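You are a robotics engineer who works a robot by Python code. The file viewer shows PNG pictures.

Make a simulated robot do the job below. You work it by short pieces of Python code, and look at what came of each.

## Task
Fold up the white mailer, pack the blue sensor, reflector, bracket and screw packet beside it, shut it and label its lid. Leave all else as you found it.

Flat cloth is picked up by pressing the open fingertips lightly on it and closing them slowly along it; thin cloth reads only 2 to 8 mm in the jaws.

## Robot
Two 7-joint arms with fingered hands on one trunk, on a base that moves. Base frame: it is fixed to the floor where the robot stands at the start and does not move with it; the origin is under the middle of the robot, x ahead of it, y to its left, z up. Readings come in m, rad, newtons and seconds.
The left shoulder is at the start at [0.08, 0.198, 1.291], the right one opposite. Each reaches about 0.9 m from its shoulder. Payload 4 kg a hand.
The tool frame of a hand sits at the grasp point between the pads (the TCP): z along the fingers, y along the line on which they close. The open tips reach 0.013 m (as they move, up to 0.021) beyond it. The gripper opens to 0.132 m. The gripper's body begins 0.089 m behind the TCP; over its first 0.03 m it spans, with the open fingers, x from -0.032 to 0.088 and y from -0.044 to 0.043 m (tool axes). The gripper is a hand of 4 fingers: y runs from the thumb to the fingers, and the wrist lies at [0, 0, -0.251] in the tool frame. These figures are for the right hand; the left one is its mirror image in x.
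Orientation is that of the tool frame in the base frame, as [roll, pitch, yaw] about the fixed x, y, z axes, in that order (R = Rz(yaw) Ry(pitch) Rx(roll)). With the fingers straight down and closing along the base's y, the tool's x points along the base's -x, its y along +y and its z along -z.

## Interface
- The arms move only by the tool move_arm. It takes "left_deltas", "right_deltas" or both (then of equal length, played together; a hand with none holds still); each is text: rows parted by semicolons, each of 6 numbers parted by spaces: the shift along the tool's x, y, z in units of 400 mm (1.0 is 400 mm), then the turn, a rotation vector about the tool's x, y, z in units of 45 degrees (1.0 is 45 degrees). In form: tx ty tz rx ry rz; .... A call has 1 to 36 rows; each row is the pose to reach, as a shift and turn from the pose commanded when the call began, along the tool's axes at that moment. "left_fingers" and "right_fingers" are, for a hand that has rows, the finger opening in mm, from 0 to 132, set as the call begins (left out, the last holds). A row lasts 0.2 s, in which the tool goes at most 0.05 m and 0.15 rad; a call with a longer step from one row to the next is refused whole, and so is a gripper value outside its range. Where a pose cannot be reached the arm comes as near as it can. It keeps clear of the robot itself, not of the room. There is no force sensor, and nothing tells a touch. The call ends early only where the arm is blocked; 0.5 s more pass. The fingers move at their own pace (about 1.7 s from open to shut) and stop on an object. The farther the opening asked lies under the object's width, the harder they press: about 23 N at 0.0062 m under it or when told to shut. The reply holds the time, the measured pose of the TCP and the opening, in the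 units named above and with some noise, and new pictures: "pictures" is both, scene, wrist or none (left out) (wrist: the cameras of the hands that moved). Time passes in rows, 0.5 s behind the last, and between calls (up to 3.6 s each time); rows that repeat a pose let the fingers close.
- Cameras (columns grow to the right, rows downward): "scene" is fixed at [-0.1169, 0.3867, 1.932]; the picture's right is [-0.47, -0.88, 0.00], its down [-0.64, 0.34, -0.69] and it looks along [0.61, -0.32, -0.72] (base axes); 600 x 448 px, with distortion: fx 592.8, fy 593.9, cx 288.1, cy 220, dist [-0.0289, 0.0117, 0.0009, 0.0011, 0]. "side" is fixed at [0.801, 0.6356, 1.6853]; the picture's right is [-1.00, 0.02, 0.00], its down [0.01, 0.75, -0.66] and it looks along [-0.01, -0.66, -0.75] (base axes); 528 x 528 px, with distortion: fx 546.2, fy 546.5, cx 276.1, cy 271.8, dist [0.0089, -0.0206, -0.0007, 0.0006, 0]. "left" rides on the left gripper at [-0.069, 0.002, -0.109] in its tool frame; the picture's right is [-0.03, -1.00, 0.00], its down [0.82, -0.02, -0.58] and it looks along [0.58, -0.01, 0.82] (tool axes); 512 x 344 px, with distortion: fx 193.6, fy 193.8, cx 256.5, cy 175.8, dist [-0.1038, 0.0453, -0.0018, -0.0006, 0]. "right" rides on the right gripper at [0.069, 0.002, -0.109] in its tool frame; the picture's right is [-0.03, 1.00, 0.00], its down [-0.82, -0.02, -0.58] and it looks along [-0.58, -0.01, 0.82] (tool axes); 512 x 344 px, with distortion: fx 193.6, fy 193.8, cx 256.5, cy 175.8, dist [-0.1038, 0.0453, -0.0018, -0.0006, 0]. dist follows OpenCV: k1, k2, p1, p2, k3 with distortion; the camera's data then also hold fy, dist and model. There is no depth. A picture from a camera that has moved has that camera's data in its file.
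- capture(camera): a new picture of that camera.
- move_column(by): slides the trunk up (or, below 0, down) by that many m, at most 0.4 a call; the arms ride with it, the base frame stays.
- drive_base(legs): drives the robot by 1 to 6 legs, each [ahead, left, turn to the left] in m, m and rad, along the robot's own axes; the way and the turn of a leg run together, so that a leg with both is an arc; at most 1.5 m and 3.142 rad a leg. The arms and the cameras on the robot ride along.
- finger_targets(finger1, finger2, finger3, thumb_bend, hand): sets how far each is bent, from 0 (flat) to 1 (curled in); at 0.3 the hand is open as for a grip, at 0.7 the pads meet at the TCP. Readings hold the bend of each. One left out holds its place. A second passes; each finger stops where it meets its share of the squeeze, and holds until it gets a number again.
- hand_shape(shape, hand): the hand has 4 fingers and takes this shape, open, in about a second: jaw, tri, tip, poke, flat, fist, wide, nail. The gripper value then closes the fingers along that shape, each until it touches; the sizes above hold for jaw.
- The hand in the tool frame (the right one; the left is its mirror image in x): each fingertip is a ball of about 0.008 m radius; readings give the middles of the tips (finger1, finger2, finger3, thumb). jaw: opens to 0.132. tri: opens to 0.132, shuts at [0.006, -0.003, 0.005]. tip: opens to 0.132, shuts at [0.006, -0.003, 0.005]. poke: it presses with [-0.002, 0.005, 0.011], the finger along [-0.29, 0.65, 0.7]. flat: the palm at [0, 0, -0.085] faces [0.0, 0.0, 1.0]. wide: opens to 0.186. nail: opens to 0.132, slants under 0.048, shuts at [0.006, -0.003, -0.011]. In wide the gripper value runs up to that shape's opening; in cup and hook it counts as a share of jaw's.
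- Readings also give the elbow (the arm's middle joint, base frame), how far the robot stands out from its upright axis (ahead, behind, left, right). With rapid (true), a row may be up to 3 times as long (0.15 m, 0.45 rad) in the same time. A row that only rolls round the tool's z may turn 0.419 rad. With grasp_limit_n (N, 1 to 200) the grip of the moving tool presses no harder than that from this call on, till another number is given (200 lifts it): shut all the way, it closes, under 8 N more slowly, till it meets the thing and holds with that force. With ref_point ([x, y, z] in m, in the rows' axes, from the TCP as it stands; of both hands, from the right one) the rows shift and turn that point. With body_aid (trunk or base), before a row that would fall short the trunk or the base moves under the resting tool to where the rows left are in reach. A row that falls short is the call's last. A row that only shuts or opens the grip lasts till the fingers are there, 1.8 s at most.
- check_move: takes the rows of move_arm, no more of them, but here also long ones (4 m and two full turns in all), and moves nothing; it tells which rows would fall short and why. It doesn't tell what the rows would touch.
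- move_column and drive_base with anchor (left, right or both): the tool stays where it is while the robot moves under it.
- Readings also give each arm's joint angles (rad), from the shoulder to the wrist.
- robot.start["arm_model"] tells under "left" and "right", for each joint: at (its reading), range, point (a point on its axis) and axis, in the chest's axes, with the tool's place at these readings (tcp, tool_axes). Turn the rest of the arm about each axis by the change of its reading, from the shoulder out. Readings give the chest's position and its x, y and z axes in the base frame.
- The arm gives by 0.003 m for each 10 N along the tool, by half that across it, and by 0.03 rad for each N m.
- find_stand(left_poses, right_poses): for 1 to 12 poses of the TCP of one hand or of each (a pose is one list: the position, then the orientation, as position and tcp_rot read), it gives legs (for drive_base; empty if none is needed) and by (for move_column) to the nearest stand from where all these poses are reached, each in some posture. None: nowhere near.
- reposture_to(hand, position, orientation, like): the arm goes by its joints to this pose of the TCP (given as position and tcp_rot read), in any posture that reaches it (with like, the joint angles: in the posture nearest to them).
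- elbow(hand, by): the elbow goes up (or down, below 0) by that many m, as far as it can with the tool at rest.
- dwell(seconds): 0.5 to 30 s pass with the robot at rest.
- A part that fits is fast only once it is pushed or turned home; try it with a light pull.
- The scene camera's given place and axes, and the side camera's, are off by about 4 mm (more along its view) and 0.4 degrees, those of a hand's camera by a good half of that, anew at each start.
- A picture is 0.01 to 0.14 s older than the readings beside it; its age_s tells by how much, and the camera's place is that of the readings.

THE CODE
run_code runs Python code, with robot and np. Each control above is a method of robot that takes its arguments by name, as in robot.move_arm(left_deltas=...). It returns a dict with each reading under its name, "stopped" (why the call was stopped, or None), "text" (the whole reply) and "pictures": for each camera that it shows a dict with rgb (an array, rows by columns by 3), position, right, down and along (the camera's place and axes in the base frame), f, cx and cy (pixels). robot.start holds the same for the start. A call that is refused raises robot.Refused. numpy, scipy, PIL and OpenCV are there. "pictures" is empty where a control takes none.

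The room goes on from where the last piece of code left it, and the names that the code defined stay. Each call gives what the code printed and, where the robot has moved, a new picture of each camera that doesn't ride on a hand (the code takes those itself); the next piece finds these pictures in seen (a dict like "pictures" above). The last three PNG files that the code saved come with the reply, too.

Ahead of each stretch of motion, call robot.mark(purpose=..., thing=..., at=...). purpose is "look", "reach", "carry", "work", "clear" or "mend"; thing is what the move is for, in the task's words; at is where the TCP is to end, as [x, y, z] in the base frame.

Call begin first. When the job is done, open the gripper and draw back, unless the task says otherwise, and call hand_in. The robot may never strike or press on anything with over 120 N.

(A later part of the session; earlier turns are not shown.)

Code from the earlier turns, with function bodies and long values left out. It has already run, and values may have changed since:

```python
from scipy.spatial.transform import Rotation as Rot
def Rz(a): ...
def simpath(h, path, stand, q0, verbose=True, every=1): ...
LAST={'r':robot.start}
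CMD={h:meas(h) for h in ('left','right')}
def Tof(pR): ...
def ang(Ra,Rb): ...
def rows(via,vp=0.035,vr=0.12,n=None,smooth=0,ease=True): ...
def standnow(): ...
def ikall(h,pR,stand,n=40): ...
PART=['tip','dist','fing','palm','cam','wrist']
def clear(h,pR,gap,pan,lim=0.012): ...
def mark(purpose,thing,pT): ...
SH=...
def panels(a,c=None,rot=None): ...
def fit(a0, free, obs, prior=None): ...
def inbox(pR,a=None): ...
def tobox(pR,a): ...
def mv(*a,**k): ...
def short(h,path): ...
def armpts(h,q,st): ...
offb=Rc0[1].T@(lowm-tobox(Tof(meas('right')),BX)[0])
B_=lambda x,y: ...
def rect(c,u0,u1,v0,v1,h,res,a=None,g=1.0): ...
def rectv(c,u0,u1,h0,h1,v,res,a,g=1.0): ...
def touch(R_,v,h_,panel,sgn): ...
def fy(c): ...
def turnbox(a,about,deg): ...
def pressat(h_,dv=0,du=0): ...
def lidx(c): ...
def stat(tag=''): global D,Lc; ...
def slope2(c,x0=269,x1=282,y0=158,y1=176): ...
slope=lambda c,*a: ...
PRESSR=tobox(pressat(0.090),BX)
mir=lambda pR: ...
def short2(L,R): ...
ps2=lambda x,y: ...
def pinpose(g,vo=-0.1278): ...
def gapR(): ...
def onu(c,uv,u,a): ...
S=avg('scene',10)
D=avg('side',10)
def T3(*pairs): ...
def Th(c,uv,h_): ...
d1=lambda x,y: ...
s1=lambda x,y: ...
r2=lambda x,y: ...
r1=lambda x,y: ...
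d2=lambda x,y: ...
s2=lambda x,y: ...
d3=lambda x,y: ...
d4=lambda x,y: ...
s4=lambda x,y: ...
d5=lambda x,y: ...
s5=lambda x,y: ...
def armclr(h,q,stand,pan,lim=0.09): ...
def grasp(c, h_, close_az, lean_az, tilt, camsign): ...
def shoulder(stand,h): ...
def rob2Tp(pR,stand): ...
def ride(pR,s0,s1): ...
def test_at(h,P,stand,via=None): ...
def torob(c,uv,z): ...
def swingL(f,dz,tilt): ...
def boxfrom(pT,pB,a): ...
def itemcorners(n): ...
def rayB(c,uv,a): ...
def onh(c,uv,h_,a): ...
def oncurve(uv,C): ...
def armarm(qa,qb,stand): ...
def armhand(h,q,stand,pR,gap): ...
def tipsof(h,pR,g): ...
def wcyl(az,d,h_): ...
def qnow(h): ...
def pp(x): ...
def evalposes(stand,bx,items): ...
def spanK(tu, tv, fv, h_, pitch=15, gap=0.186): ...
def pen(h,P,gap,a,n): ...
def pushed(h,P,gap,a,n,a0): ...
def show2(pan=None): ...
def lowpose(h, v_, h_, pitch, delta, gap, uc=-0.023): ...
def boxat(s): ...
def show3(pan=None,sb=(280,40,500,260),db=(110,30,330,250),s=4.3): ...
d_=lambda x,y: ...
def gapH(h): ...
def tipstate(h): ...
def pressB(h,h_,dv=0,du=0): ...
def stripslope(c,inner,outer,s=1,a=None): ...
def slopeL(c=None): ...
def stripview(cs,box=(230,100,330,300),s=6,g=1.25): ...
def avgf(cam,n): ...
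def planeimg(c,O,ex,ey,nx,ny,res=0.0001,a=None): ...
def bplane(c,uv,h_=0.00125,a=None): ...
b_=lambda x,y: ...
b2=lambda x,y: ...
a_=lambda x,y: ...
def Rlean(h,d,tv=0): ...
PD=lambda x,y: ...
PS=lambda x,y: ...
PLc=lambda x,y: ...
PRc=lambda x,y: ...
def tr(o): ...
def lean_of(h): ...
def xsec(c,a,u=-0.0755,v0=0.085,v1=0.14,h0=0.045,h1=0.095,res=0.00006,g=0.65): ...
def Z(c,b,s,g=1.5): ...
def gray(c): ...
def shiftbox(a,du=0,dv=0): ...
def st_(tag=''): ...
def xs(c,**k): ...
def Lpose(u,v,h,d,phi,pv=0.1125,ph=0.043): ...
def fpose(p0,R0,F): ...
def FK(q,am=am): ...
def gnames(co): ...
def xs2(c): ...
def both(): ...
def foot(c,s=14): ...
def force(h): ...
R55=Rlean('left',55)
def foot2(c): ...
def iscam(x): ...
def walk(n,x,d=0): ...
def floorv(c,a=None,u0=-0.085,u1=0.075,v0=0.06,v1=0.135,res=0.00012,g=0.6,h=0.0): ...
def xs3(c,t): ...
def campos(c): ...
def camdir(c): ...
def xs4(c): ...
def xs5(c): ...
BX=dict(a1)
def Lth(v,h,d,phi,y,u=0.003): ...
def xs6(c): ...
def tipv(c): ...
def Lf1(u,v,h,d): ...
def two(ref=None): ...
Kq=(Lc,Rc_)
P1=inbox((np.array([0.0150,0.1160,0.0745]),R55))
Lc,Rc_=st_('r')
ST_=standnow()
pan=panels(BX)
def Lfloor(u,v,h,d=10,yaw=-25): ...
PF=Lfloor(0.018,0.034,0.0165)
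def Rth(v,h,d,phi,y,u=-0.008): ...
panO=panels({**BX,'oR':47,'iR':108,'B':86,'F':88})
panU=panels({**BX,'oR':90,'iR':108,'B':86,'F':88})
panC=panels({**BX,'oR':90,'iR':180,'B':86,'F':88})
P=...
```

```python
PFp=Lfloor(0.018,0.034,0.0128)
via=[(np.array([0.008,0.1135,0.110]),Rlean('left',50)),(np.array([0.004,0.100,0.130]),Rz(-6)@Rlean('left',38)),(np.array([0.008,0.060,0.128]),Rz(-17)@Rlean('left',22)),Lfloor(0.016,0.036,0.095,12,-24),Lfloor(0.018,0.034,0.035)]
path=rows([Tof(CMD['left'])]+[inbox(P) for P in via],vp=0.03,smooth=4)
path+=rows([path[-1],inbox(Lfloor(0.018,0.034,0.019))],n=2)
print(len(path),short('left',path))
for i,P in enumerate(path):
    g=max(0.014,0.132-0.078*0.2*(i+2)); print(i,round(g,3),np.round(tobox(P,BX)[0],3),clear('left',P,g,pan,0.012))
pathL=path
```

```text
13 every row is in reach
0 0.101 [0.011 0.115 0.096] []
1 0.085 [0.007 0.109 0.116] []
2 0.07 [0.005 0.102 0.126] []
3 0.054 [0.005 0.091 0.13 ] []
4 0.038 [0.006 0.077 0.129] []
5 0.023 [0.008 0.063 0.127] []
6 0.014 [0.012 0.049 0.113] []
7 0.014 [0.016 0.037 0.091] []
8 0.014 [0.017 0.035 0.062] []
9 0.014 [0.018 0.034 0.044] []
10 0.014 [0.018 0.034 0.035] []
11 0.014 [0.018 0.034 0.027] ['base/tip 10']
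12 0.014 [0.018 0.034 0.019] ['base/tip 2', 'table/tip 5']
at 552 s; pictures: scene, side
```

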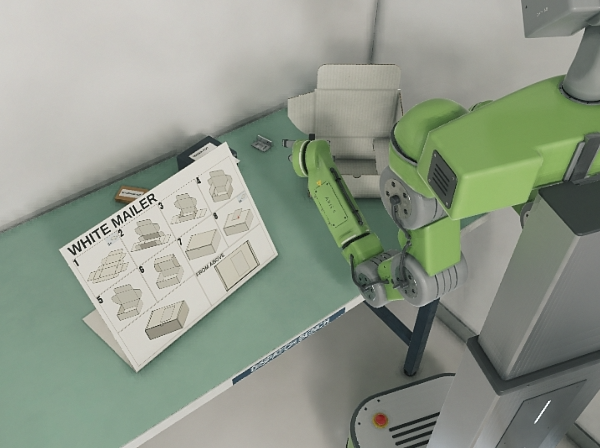

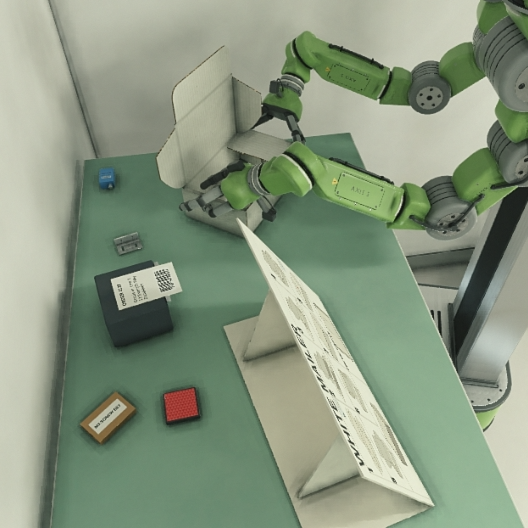

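```python
mark('reach','white mailer: floor, to hold the box',inbox(PFp)[0])
mv(L=pathL[:3],show=False)
LAST['r']=robot.hand_shape(shape='jaw',hand='left')
rest=rows([pathL[2]]+[inbox(P) for P in via[1:]],vp=0.028,vr=0.085,smooth=4)
rest+=rows([rest[-1],inbox(Lfloor(0.018,0.034,0.016))],n=2)+[inbox(PFp)]
for i,P in enumerate(rest):
    g=max(0.014,0.132-0.07*0.2*(i+1)); c=clear('left',P,g,pan,0.012)
    if c: print(i,round(g,3),c)
mv(L=rest,lf=14)
Lc,Rc_=st_('floor'); print(force('left')); show3(panels(BX))
```

```text
TEXT ["left joints allow a turn about the tool's z of: [1.745, -4.538]"]
11 0.014 ['base/tip 8', 'table/tip 12']
12 0.014 ['base/tip -1', 'table/tip 2']
13 0.014 ['base/tip -4', 'table/tip -1']
TEXT ["left joints allow a turn about the tool's z of: [1.745, -4.712]"]
rows 14 clock 557.7
left T [ 0.2217 -0.0226  0.0184] err mm [ 0.5 -0.1  5.6] deg [ 0.2 -0.2  0. ] open 0.0144 q [-0.099, 0.117, 0.852, 0.993, 0.948, -2.299, -1.379]
floor tips [[28.3, 10.9], [14.0, 16.2], [39.1, 16.1], [55.5, 9.8]] bend [0.66, 0.66, 0.66, 0.65] open 0.0144 (array([0.0184, 0.0342, 0.0184]), 9.1, -3.9)
(array([ -6.,  -0., -19.]), array([-0.3,  0. , -0. ]))
at 558 s; pictures: scene, side, a.png, b.png
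```

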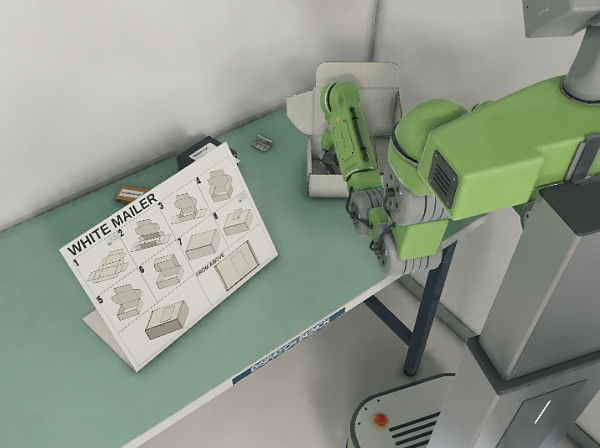

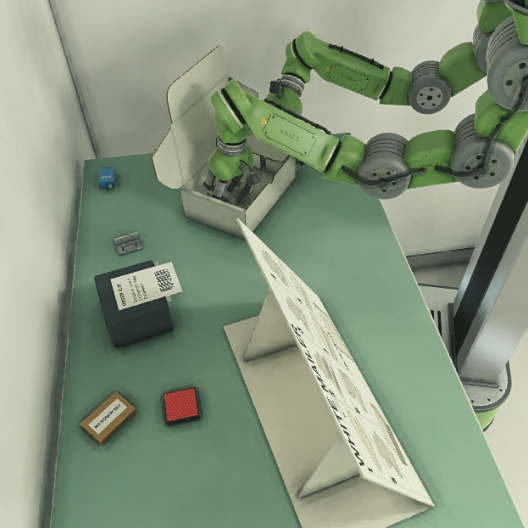

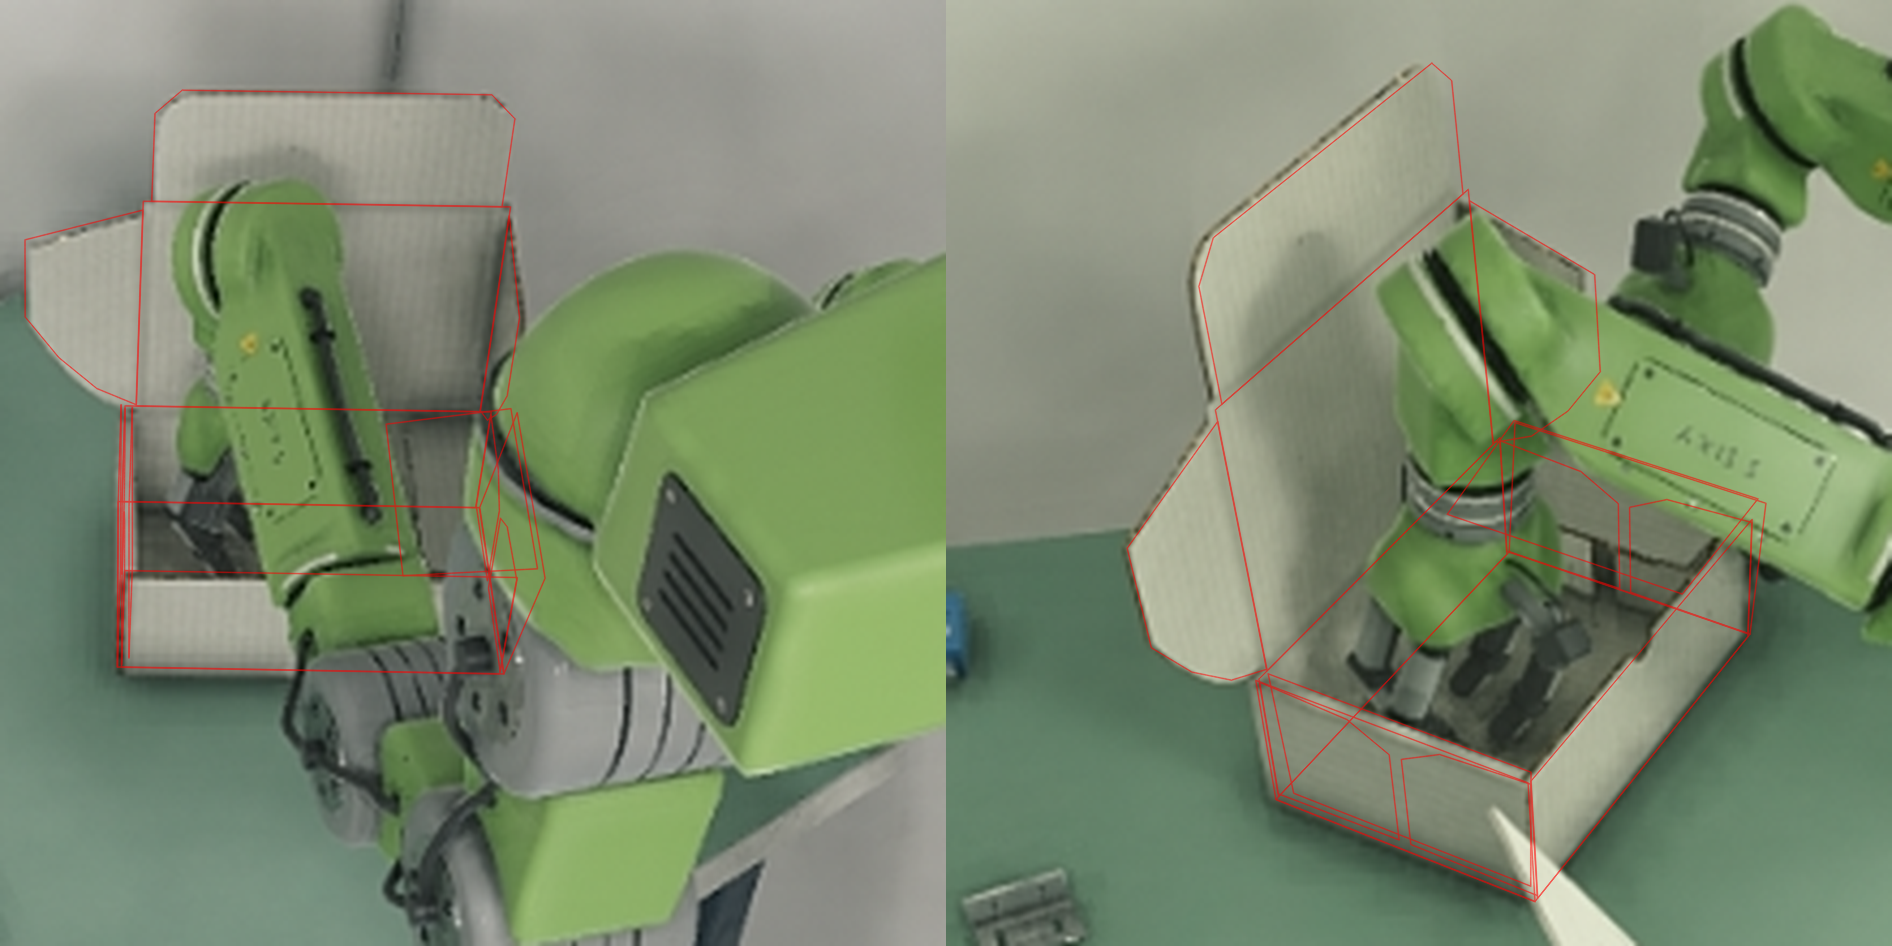

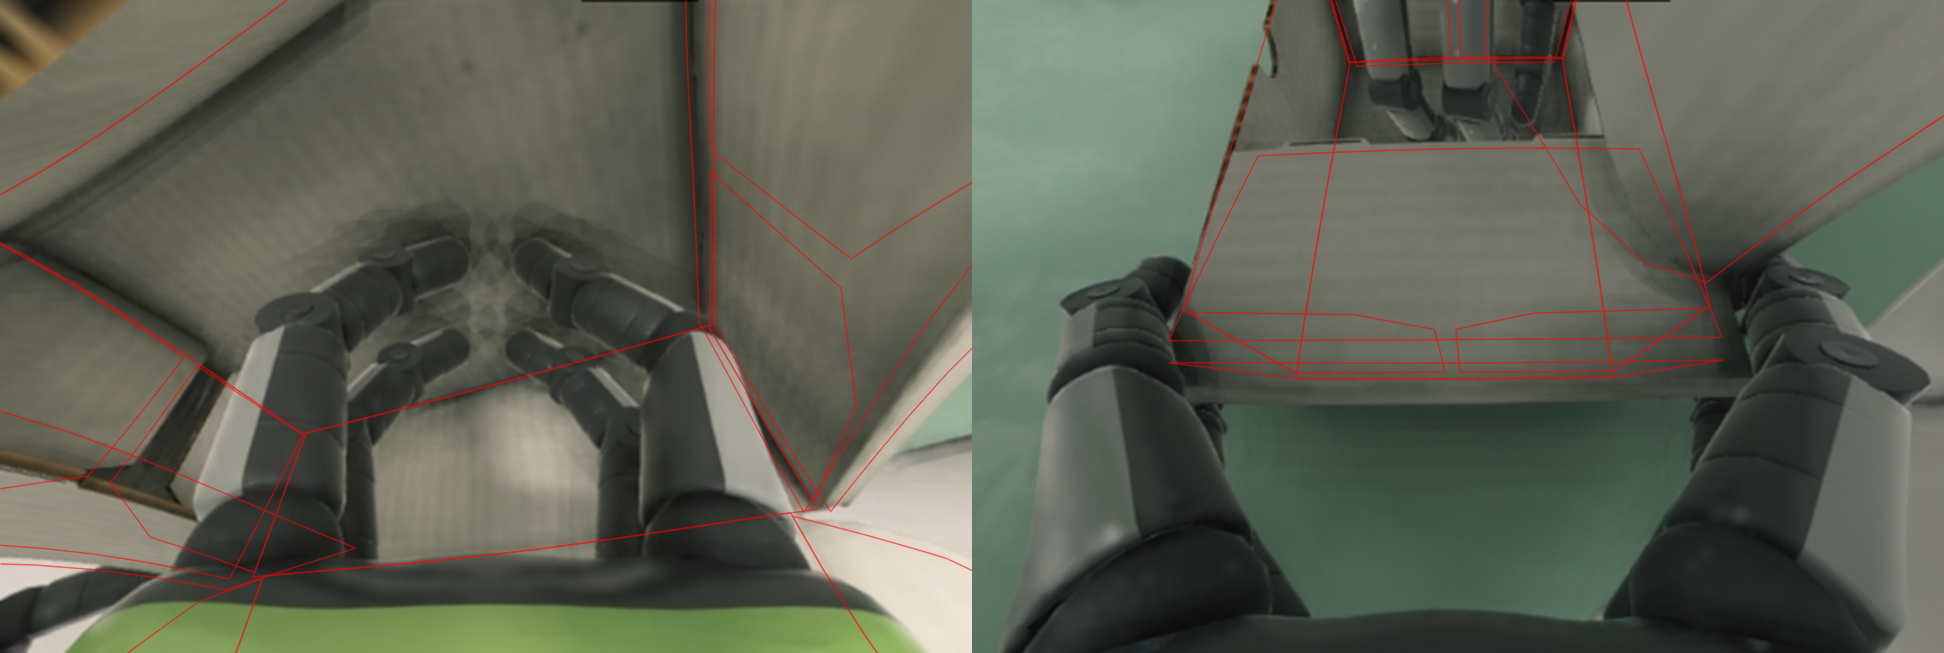

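```python
ST_=standnow(); qL=qnow('left'); qR=qnow('right')
print('L pts',np.round(armpts('left',qL,ST_),3)[[1,3,5]])
PR0=tobox(Tof(CMD['right']),BX); print(np.round(PR0[0],4), np.round(PR0[1],2))
Ppre=Rth(-0.1795,0.0415,53,-25,0.064)
sols=ikall('right',inbox(Ppre),ST_,30)
for q in sols: print(np.round(q,2),armarm(qL,q,ST_),np.round(armpts('right',q,ST_),3)[[1,3,5]])
print(np.round(armpts('right',qR,ST_),3)[[1,3,5]], armarm(qL,qR,ST_))
z0=PR0[1][:,2]
def slerpR(Ra,Rb_,f): return Ra@Rot.from_rotvec(Rot.from_matrix(Ra.T@Rb_).as_rotvec()*f).as_matrix()
print(np.degrees(ang(PR0[1],Ppre[1])))
for f in (0,0.25,0.5,0.75,1):
    R_=slerpR(PR0[1],Ppre[1],f); print(f,np.round(R_.T,2).tolist())
```

```text
L pts [[-0.225  0.225  0.416]
 [-0.065  0.146  0.184]
 [ 0.201  0.016  0.267]]
[ 0.0067 -0.1048  0.0535] [[-0.01  1.   -0.01]
 [ 0.57  0.02  0.82]
 [ 0.82  0.   -0.57]]
[-0.68 -0.48  0.73  1.8  -0.18 -1.49  0.05] 0.189 [[-0.363 -0.145  0.416]
 [-0.365 -0.147  0.113]
 [-0.093 -0.054  0.221]]
[-0.68 -0.09  0.03  2.22  2.06  1.62  2.21] 0.189 [[-0.363 -0.145  0.416]
 [-0.351 -0.142  0.079]
 [-0.093 -0.054  0.221]]
[[-0.363 -0.145  0.416]
 [-0.292 -0.173  0.137]
 [-0.011 -0.28   0.2  ]] 0.303
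115.75905266281725
0 [[-0.01, 0.57, 0.82], [1.0, 0.02, 0.0], [-0.01, 0.82, -0.57]]
0.25 [[-0.39, 0.73, 0.55], [0.91, 0.23, 0.35], [0.13, 0.64, -0.76]]
0.5 [[-0.66, 0.74, 0.14], [0.67, 0.49, 0.56], [0.35, 0.46, -0.82]]
0.75 [[-0.73, 0.6, -0.33], [0.34, 0.73, 0.59], [0.59, 0.32, -0.74]]
1 [[-0.6, 0.34, -0.72], [-0.0, 0.91, 0.42], [0.8, 0.25, -0.55]]
at 558 s; pictures: none, as the robot has not moved
```

```python
Rs=lambda f: slerpR(PR0[1],Ppre[1],f)
viaA=[(np.array([0.005,-0.124,0.068]),Rs(0)),(np.array([0.000,-0.150,0.103]),Rs(0.02)),(np.array([-0.022,-0.170,0.132]),Rs(0.15))]
viaB=[(np.array([-0.052,-0.172,0.142]),Rs(0.4)),(np.array([-0.058,-0.160,0.136]),Rs(0.72)),(np.array([-0.030,-0.145,0.115]),Rs(0.95)),Rth(-0.193,0.056,53,-25,0.064,-0.012),Rth(-0.187,0.043,53,-25,0.064),Ppre]
pA=[Tof(CMD['right'])]+rows([Tof(CMD['right'])]+[inbox(P) for P in viaA],vp=0.03,smooth=3)
pB=rows([pA[-1]]+[inbox(P) for P in viaB],vp=0.03,vr=0.125,smooth=4)
panM=panels({**BX,'oR':72,'iR':108})
for i,P in enumerate(pA): print('A',i,np.round(tobox(P,BX)[0],3),clear('right',P,0.186,panM,0.008),clear('right',P,0.186,{k:panO[k] for k in('oR','iR')},0.008))
for i,P in enumerate(pB):
    g=max(0.112,0.186-0.07*0.2*(i+1)); print('B',i,np.round(tobox(P,BX)[0],3),clear('right',P,g,{**panO,'dR0':pan['dR'],'lid0':pan['lid']},0.012))
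print(short('right',pA+pB))
q,w=simpath('right',pA+pB,ST_,qR,every=4); print(armarm(qL,q,ST_))
```

```text
A 0 [ 0.007 -0.105  0.053] ['F/dist 2', 'eFR/dist 3', 'oR/fing -3', 'iR/fing -2'] ['oR/fing 5', 'iR/fing -11']
A 1 [ 0.006 -0.116  0.062] ['oR/fing 6', 'iR/fing 6'] ['oR/fing 5', 'iR/fing -9']
A 2 [ 0.003 -0.136  0.084] [] []
A 3 [-0.003 -0.153  0.107] [] []
A 4 [-0.013 -0.162  0.12 ] [] []
A 5 [-0.019 -0.167  0.128] [] []
A 6 [-0.022 -0.17   0.132] [] []
B 0 [-0.025 -0.17   0.133] []
B 1 [-0.032 -0.171  0.135] []
B 2 [-0.039 -0.171  0.138] []
B 3 [-0.046 -0.172  0.14 ] []
B 4 [-0.052 -0.171  0.142] []
B 5 [-0.053 -0.169  0.141] []
B 6 [-0.054 -0.167  0.14 ] []
B 7 [-0.056 -0.165  0.138] []
B 8 [-0.057 -0.163  0.137] []
B 9 [-0.058 -0.161  0.136] []
B 10 [-0.053 -0.157  0.132] []
B 11 [-0.046 -0.154  0.127] []
B 12 [-0.039 -0.15   0.122] []
B 13 [-0.031 -0.146  0.116] []
B 14 [-0.011 -0.142  0.101] ['oR/tip 11', 'dR0/tip 12']
B 15 [-0.002 -0.136  0.089] ['oR/tip 10']
B 16 [-0.001 -0.129  0.084] ['oR/fing 4', 'iR/fing 6']
every row is in reach
0 [ 0.123 -0.121  0.053] e0.0000 [ 0.01 -0.26  0.86  1.3   1.47 -1.82  1.02] elb [-0.29 -0.17  0.13] wr [-0.01 -0.28  0.2 ]
4 [ 0.071 -0.152  0.12 ] e0.0000 [ 0.09 -0.36  0.98  1.55  1.6  -2.2   1.22] elb [-0.3  -0.17  0.14] wr [-0.06 -0.29  0.29]
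8 [ 0.051 -0.146  0.135] e0.0000 [ 0.   -0.4   0.99  1.73  1.5  -2.34  1.2 ] elb [-0.31 -0.17  0.14] wr [-0.08 -0.25  0.32]
12 [ 0.036 -0.132  0.141] e0.0000 [-0.25 -0.46  0.96  1.95  1.11 -2.37  0.97] elb [-0.33 -0.15  0.14] wr [-0.1  -0.17  0.35]
16 [ 0.038 -0.123  0.136] e0.0000 [-0.55 -0.45  0.8   2.08  0.56 -2.19  0.61] elb [-0.34 -0.14  0.12] wr [-0.12 -0.1   0.33]
20 [ 0.068 -0.128  0.116] e0.0000 [-0.71 -0.43  0.63  2.04  0.   -1.78  0.17] elb [-0.36 -0.15  0.11] wr [-0.12 -0.06  0.27]
23 [ 0.102 -0.135  0.084] e0.0000 [-0.68 -0.39  0.58  1.9  -0.16 -1.53  0.05] elb [-0.36 -0.15  0.1 ] wr [-0.09 -0.05  0.22]
0.189
at 558 s; pictures: scene, side
```

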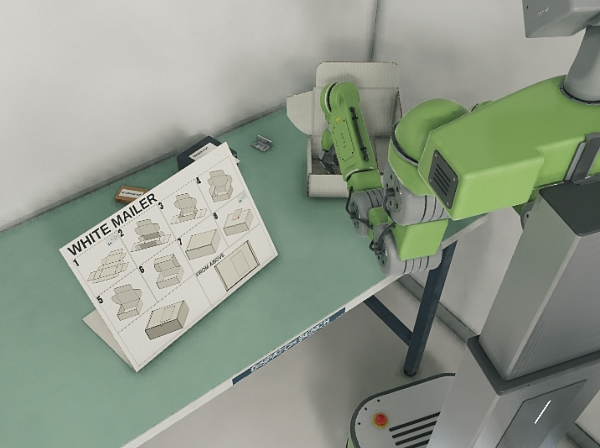

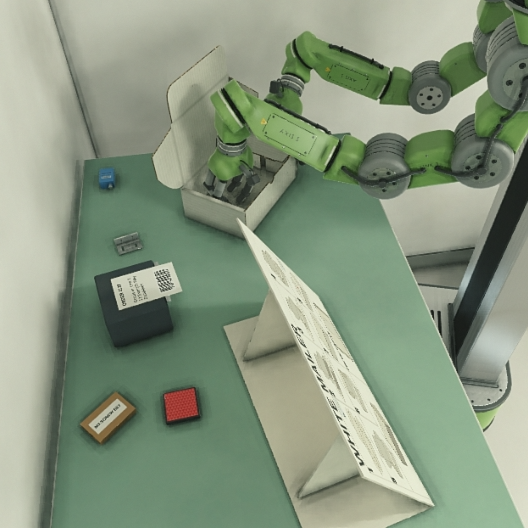

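```python
shR=armpts('right',qR,ST_)[1]
def wd(P): return np.linalg.norm(P[0]-0.251*P[1][:,2]-shR)
viaA=[(np.array([0.005,-0.124,0.068]),Rs(0)),(np.array([0.002,-0.150,0.098]),Rs(0.02)),(np.array([-0.008,-0.168,0.116]),Rs(0.14))]
viaB=[(np.array([-0.026,-0.165,0.119]),Rs(0.4)),(np.array([-0.030,-0.155,0.117]),Rs(0.7)),(np.array([-0.020,-0.146,0.110]),Rs(0.93)),Rth(-0.193,0.056,53,-25,0.064,-0.012),Rth(-0.187,0.043,53,-25,0.064),Ppre]
pA=[Tof(CMD['right'])]+rows([Tof(CMD['right'])]+[inbox(P) for P in viaA],vp=0.03,smooth=3)
pB=rows([pA[-1]]+[inbox(P) for P in viaB],vp=0.03,vr=0.125,smooth=4)
for i,P in enumerate(pA): print('A',i,np.round(tobox(P,BX)[0],3),round(wd(P),3),clear('right',P,0.186,panM,0.012))
for i,P in enumerate(pB):
    g=max(0.112,0.186-0.07*0.2*(i+1)); print('B',i,np.round(tobox(P,BX)[0],3),round(wd(P),3),clear('right',P,g,{**panO,'dR0':pan['dR'],'lid0':pan['lid']},0.015))
print(short('right',pA+pB))
```

```text
A 0 [ 0.007 -0.105  0.053] 0.439 ['F/dist 2', 'B/fing 9', 'lid/fing 10', 'eFR/dist 3', 'eBR/fing 10', 'dR/fing 10', 'oR/fing -3', 'iR/fing -2']
A 1 [ 0.006 -0.116  0.062] 0.431 ['F/dist 10', 'eFR/dist 10', 'oR/fing 5', 'iR/fing 5']
A 2 [ 0.004 -0.135  0.081] 0.414 []
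A 3 [ 0.001 -0.152  0.1  ] 0.395 []
A 4 [-0.004 -0.161  0.109] 0.378 []
A 5 [-0.007 -0.166  0.114] 0.368 []
A 6 [-0.008 -0.168  0.116] 0.362 []
B 0 [-0.01  -0.168  0.116] 0.356 []
B 1 [-0.014 -0.167  0.117] 0.344 []
B 2 [-0.018 -0.166  0.118] 0.332 ['dR/tip 12', 'dR0/tip 12']
B 3 [-0.022 -0.166  0.118] 0.32 ['dR/tip 7', 'dR0/tip 8']
B 4 [-0.026 -0.165  0.119] 0.31 ['dR/tip 5', 'dR0/tip 5']
B 5 [-0.027 -0.163  0.119] 0.303 ['dR/tip 5', 'iR/tip 12', 'dR0/tip 0']
B 6 [-0.028 -0.161  0.118] 0.297 ['dR/tip 8', 'oR/tip 13', 'iR/tip 8', 'dR0/tip -2']
B 7 [-0.028 -0.159  0.118] 0.293 ['dR/tip 13', 'oR/tip 11', 'iR/tip 6', 'dR0/tip 3']
B 8 [-0.029 -0.157  0.117] 0.29 ['dR/tip 9', 'oR/tip 10', 'iR/tip 6', 'dR0/tip 9']
B 9 [-0.03  -0.155  0.117] 0.289 ['dR/tip 5', 'oR/tip 10', 'iR/tip 7', 'dR0/tip 3']
B 10 [-0.028 -0.153  0.116] 0.291 ['dR/tip 3', 'oR/tip 10', 'iR/tip 8', 'dR0/tip -3']
B 11 [-0.025 -0.151  0.114] 0.295 ['dR/tip 4', 'oR/tip 10', 'iR/tip 10', 'dR0/tip -7']
B 12 [-0.023 -0.149  0.112] 0.3 ['dR/tip 8', 'oR/tip 11', 'iR/tip 12', 'dR0/tip -1']
B 13 [-0.02  -0.146  0.11 ] 0.306 ['dR/tip 12', 'oR/tip 12', 'iR/tip 13', 'dR0/tip 5']
B 14 [-0.009 -0.143  0.102] 0.321 ['dR/tip 15', 'oR/tip 12', 'iR/tip 14', 'dR0/tip 10']
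B 15 [-0.002 -0.136  0.089] 0.338 ['oR/tip 10', 'iR/fing 13']
B 16 [-0.001 -0.129  0.084] 0.346 ['oR/fing 4', 'iR/fing 6']
every row is in reach
at 558 s; pictures: scene, side
```

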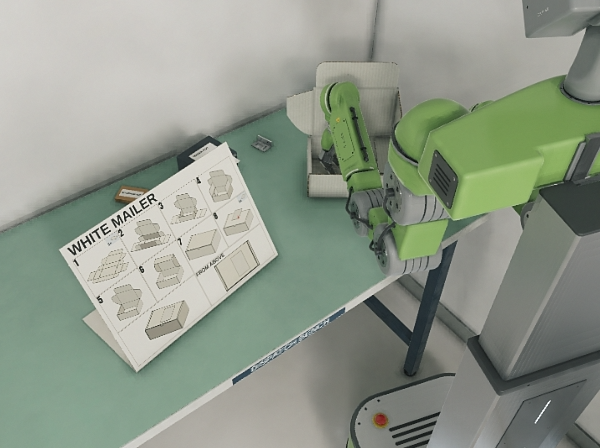

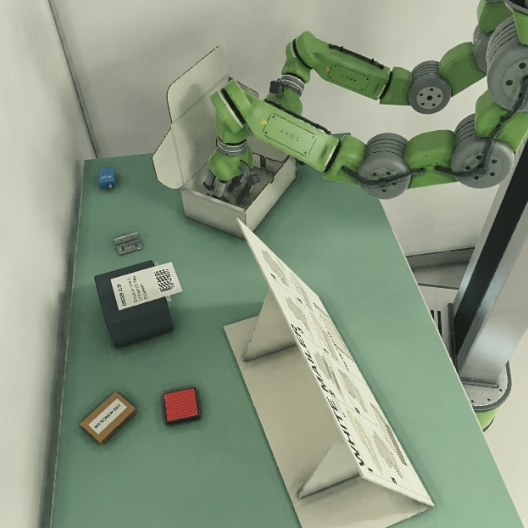

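```python
viaA=[(np.array([0.005,-0.124,0.068]),Rs(0)),(np.array([0.001,-0.150,0.100]),Rs(0.02)),(np.array([-0.012,-0.170,0.122]),Rs(0.12))]
pA=[Tof(CMD['right'])]+rows([Tof(CMD['right'])]+[inbox(P) for P in viaA],vp=0.03,smooth=3)
mark('clear','white mailer: right hand off the front and back walls',pA[-1][0])
mv(R=pA,rf=186)
Lc,Rc_=st_('exit'); print(force('left')); show3(panels(BX))
```

```text
TEXT ["right joints allow a turn about the tool's z of: [2.094, -4.538]"]
rows 7 clock 560.7
right T [ 0.0648 -0.1589  0.1225] err mm [-2.   0.2  0.5] deg [ 0.3 -0.1  0.2] open 0.1839 q [0.106, -0.463, 1.134, 1.471, 1.576, -2.187, 1.14]
exit tips [[28.3, 10.8], [14.0, 16.1], [39.1, 15.9], [55.4, 9.8]] bend [0.66, 0.66, 0.66, 0.65] open 0.0151 (array([0.0186, 0.0342, 0.0183]), 9.0, -3.9)
(array([ -7.,  -0., -19.]), array([-0.3, -0.1, -0. ]))
at 561 s; pictures: scene, side, a.png, b.png
```

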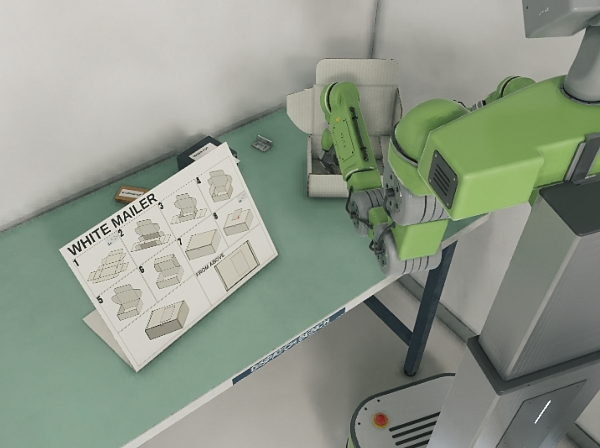

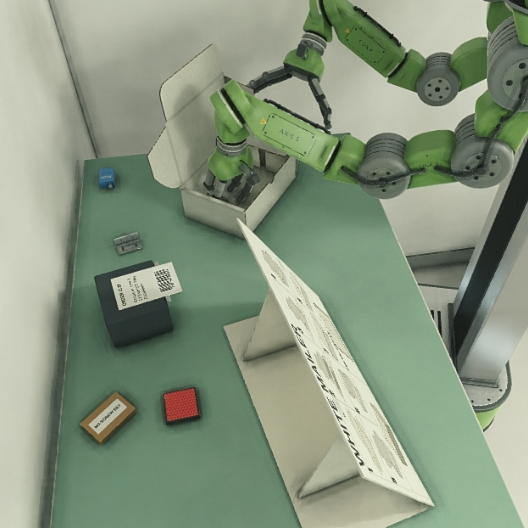

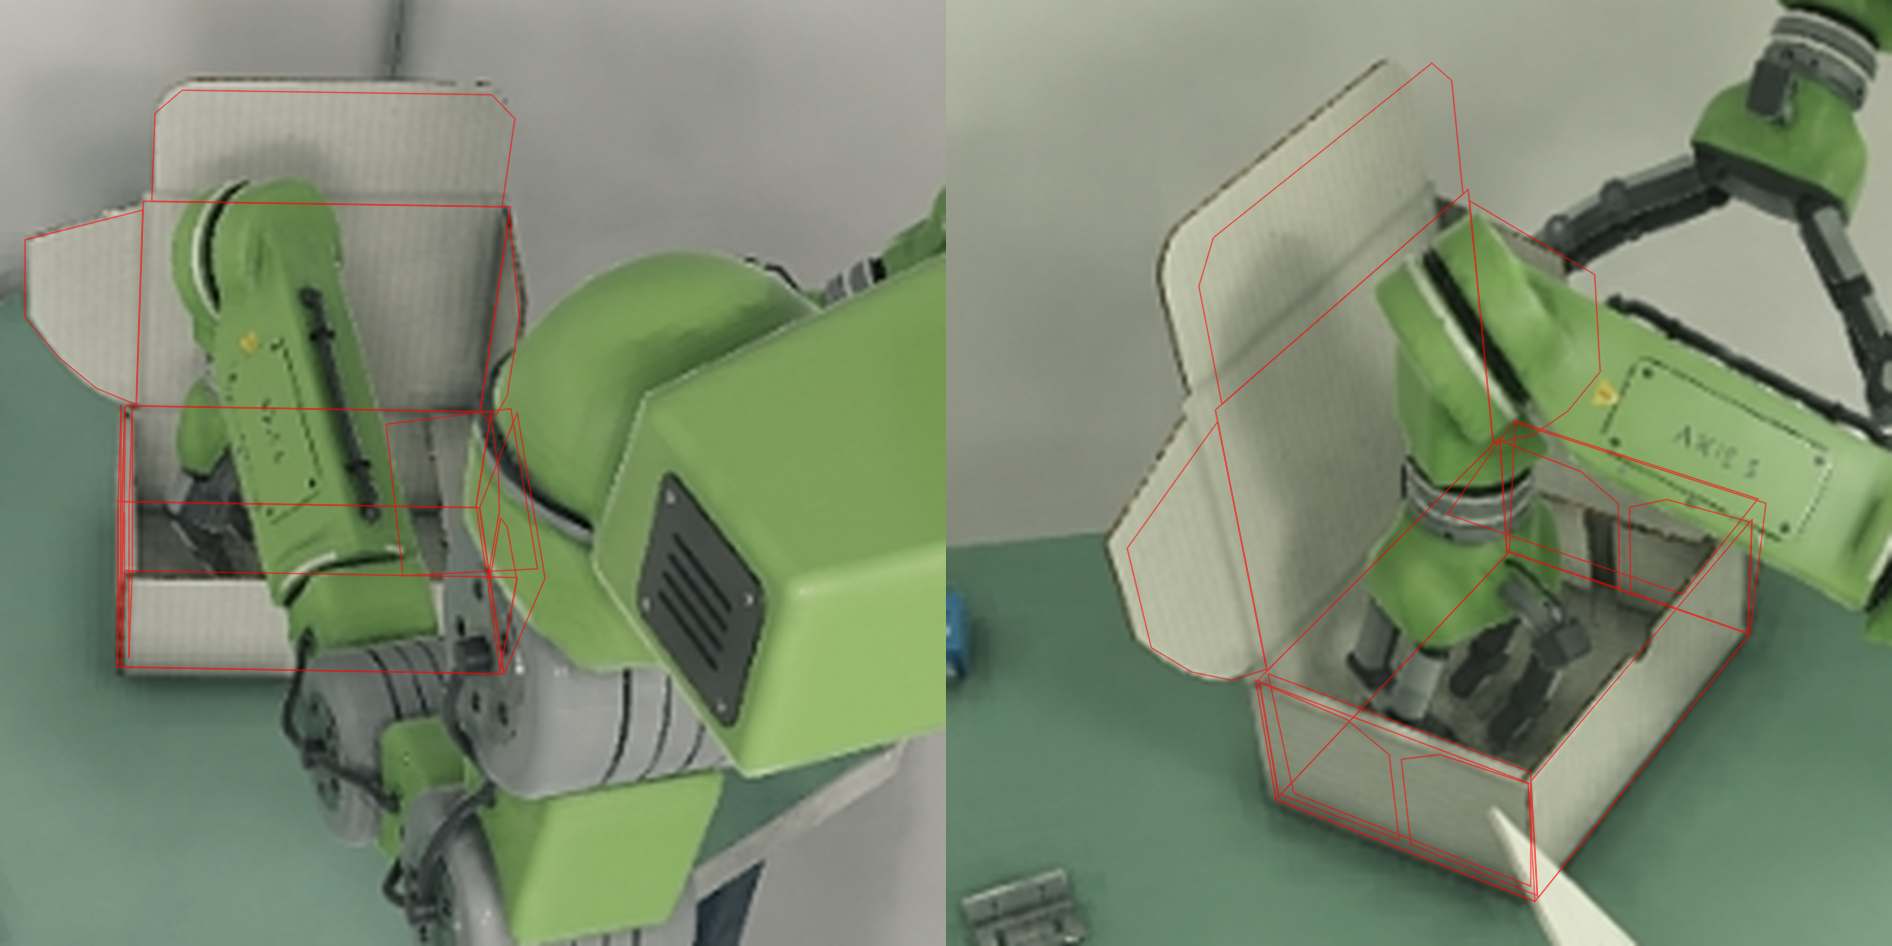

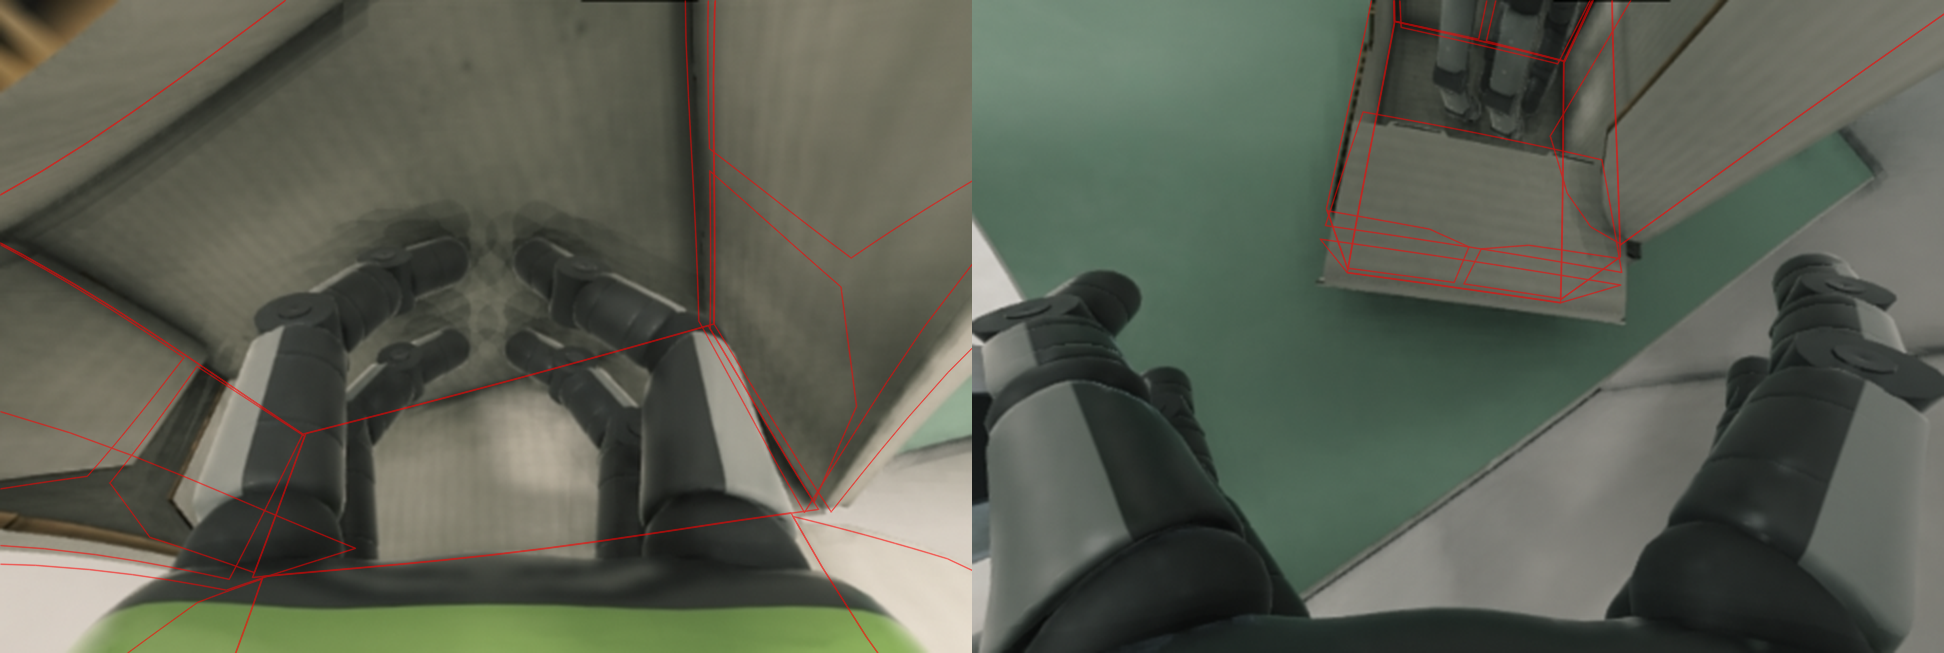

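```python
a0=dict(BX); a0.update(oR=68,iR=108)
obs=[(Rc_,PRc(1316,283),'oR',(-0.0775,-0.197)),(Rc_,PRc(1626,324),'oR',(0.0775,-0.197)),
 (Rc_,PRc(1355,121),'iR',(-0.071,-0.282)),(Rc_,PRc(1500,146),'iR',(-0.071,-0.282),(0.071,-0.282)),
 (Rc_,PRc(1358,110),'F',(-0.1565,-0.1),(-0.1565,0.1)),(S,PS(200,578),'F',(-0.1565,-0.1),(-0.1565,0.1)),
 (S,PS(146,196),'lid',(0.304,0.108)),(S,PS(510,198),'lid',(0.304,-0.108)),(D,PD(1186,396),'lid',(0.304,0.108)),(D,PD(1432,182),'lid',(0.304,-0.108)),
 (Rc_,PRc(1607,130),'dR',(0.219,-0.178)),(Rc_,PRc(1724,0),'dR',(0.219,-0.178),(0.274,-0.178)),(Rc_,PRc(1638,250),'B',(0.156,-0.115))]
a1=fit(a0,['oR','iR','F','B','lid','dR'],obs); BX=a1
pan=panels(BX); panU=panels({**BX,'oR':90})
print(np.round([tobox((p,np.eye(3)),BX)[0] for p in pan['iR']],3),np.round([tobox((p,np.eye(3)),BX)[0] for p in pan['dR']],3))
shR2=shR+[0,0,0.075]
Ppre=Rth(-0.170,0.046,53,-25,0.056,-0.006)
viaB=[(np.array([-0.036,-0.168,0.126]),Rs(0.4)),(np.array([-0.040,-0.156,0.124]),Rs(0.7)),(np.array([-0.026,-0.142,0.112]),Rs(0.93)),Rth(-0.178,0.058,53,-25,0.056,-0.012),Ppre]
pB=rows([Tof(CMD['right'])]+[inbox(P) for P in viaB],vp=0.03,vr=0.125,smooth=4)
for i,P in enumerate(pB):
    g=max(0.096,0.186-0.07*0.2*(i+1)); print('B',i,np.round(tobox(P,BX)[0],3),round(np.linalg.norm(P[0]-0.251*P[1][:,2]-shR2),3),clear('right',P,g,pan,0.015))
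print(np.round(Ppre[0],4))
```

```text
{'oR': (65.2762, 0.6764), 'iR': (107.3044, 1.3763), 'F': (92.9653, 0.9479), 'B': (82.6656, 1.2332), 'lid': (0.8932, 1.95), 'dR': (88.8924, 1.4024)} rms 1.45 max 3.20
[[-0.075 -0.147  0.078]
 [ 0.075 -0.147  0.078]
 [ 0.071 -0.07   0.088]
 [-0.071 -0.07   0.088]] [[ 0.088 -0.108  0.079]
 [ 0.103 -0.108  0.219]
 [ 0.031 -0.109  0.203]
 [ 0.025 -0.109  0.148]
 [ 0.043 -0.109  0.117]
 [ 0.064 -0.108  0.093]]
B 0 [-0.015 -0.17   0.122] 0.384 []
B 1 [-0.02  -0.169  0.123] 0.37 []
B 2 [-0.025 -0.169  0.124] 0.356 []
B 3 [-0.03  -0.169  0.125] 0.342 ['dR/tip 11']
B 4 [-0.035 -0.168  0.126] 0.33 []
B 5 [-0.037 -0.166  0.126] 0.323 []
B 6 [-0.037 -0.164  0.125] 0.318 []
B 7 [-0.038 -0.162  0.125] 0.315 []
B 8 [-0.039 -0.159  0.125] 0.313 []
B 9 [-0.04  -0.157  0.124] 0.313 []
B 10 [-0.038 -0.154  0.122] 0.318 []
B 11 [-0.034 -0.15   0.119] 0.326 []
B 12 [-0.031 -0.147  0.116] 0.335 []
B 13 [-0.027 -0.143  0.113] 0.346 []
B 14 [-0.013 -0.137  0.103] 0.367 []
B 15 [-0.003 -0.131  0.092] 0.386 ['iR/tip 3']
B 16 [ 0.001 -0.127  0.085] 0.394 ['iR/tip -4']
[ 0.0008 -0.1266  0.0854]
at 561 s; pictures: none, as the robot has not moved
```

```python
obs2=obs+[(Lc,PLc(5,522),'iR',(-0.071,-0.282),(0.071,-0.282)),(Lc,PLc(170,556),'iR',(-0.071,-0.282),(0.071,-0.282)),(D,PD(1600,513),'iR',(-0.071,-0.282),(0.071,-0.282))]
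a1=fit(a0,['oR','iR','F','B','lid','dR'],obs2); BX=a1; pan=panels(BX)
print(np.round([tobox((p,np.eye(3)),BX)[0] for p in pan['iR']],3))
mark('reach','white mailer: right side wall',inbox(Ppre)[0])
cL,cR=CMD['left'],CMD['right']
r=robot.move_column(by=0.075,anchor='both'); LAST['r']=r; print(r['stopped'],r['chest position'],[l for l in r['text'].split('\n') if l.split(':')[0] not in robot.start])
print(lean_of('left'),force('left'),lean_of('right'),force('right'))
Lc,Rc_=st_('col'); show3(panels(BX))
```

```text
{'oR': (65.5511, 0.5352), 'iR': (108.3882, 0.6328), 'F': (92.9653, 0.9479), 'B': (82.6656, 1.2332), 'lid': (0.8932, 1.95), 'dR': (88.8924, 1.4024)} rms 1.41 max 3.00
[[-0.075 -0.147  0.078]
 [ 0.075 -0.147  0.078]
 [ 0.071 -0.069  0.087]
 [-0.071 -0.069  0.087]]
None [0.295, -0.3239, 1.2727] ['right hand out of reach, approached as far as the arm can: row 1']
(array([0.0186, 0.0341, 0.0185]), 9.0, -3.8) (array([ -7.,   0., -20.]), array([-0.4, -0.1, -0. ])) (array([-0.0128, -0.1714,  0.1201]), 3.5, 47.8) (array([ 6., 10., 12.]), array([-0.3,  0. , -0.1]))
col tips [[28.2, 11.1], [13.9, 16.3], [39.0, 16.1], [55.4, 10.6]] bend [0.66, 0.66, 0.66, 0.65] open 0.0143 (array([0.0186, 0.0341, 0.0185]), 9.0, -3.8)
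at 563 s; pictures: scene, side, a.png, b.png
```

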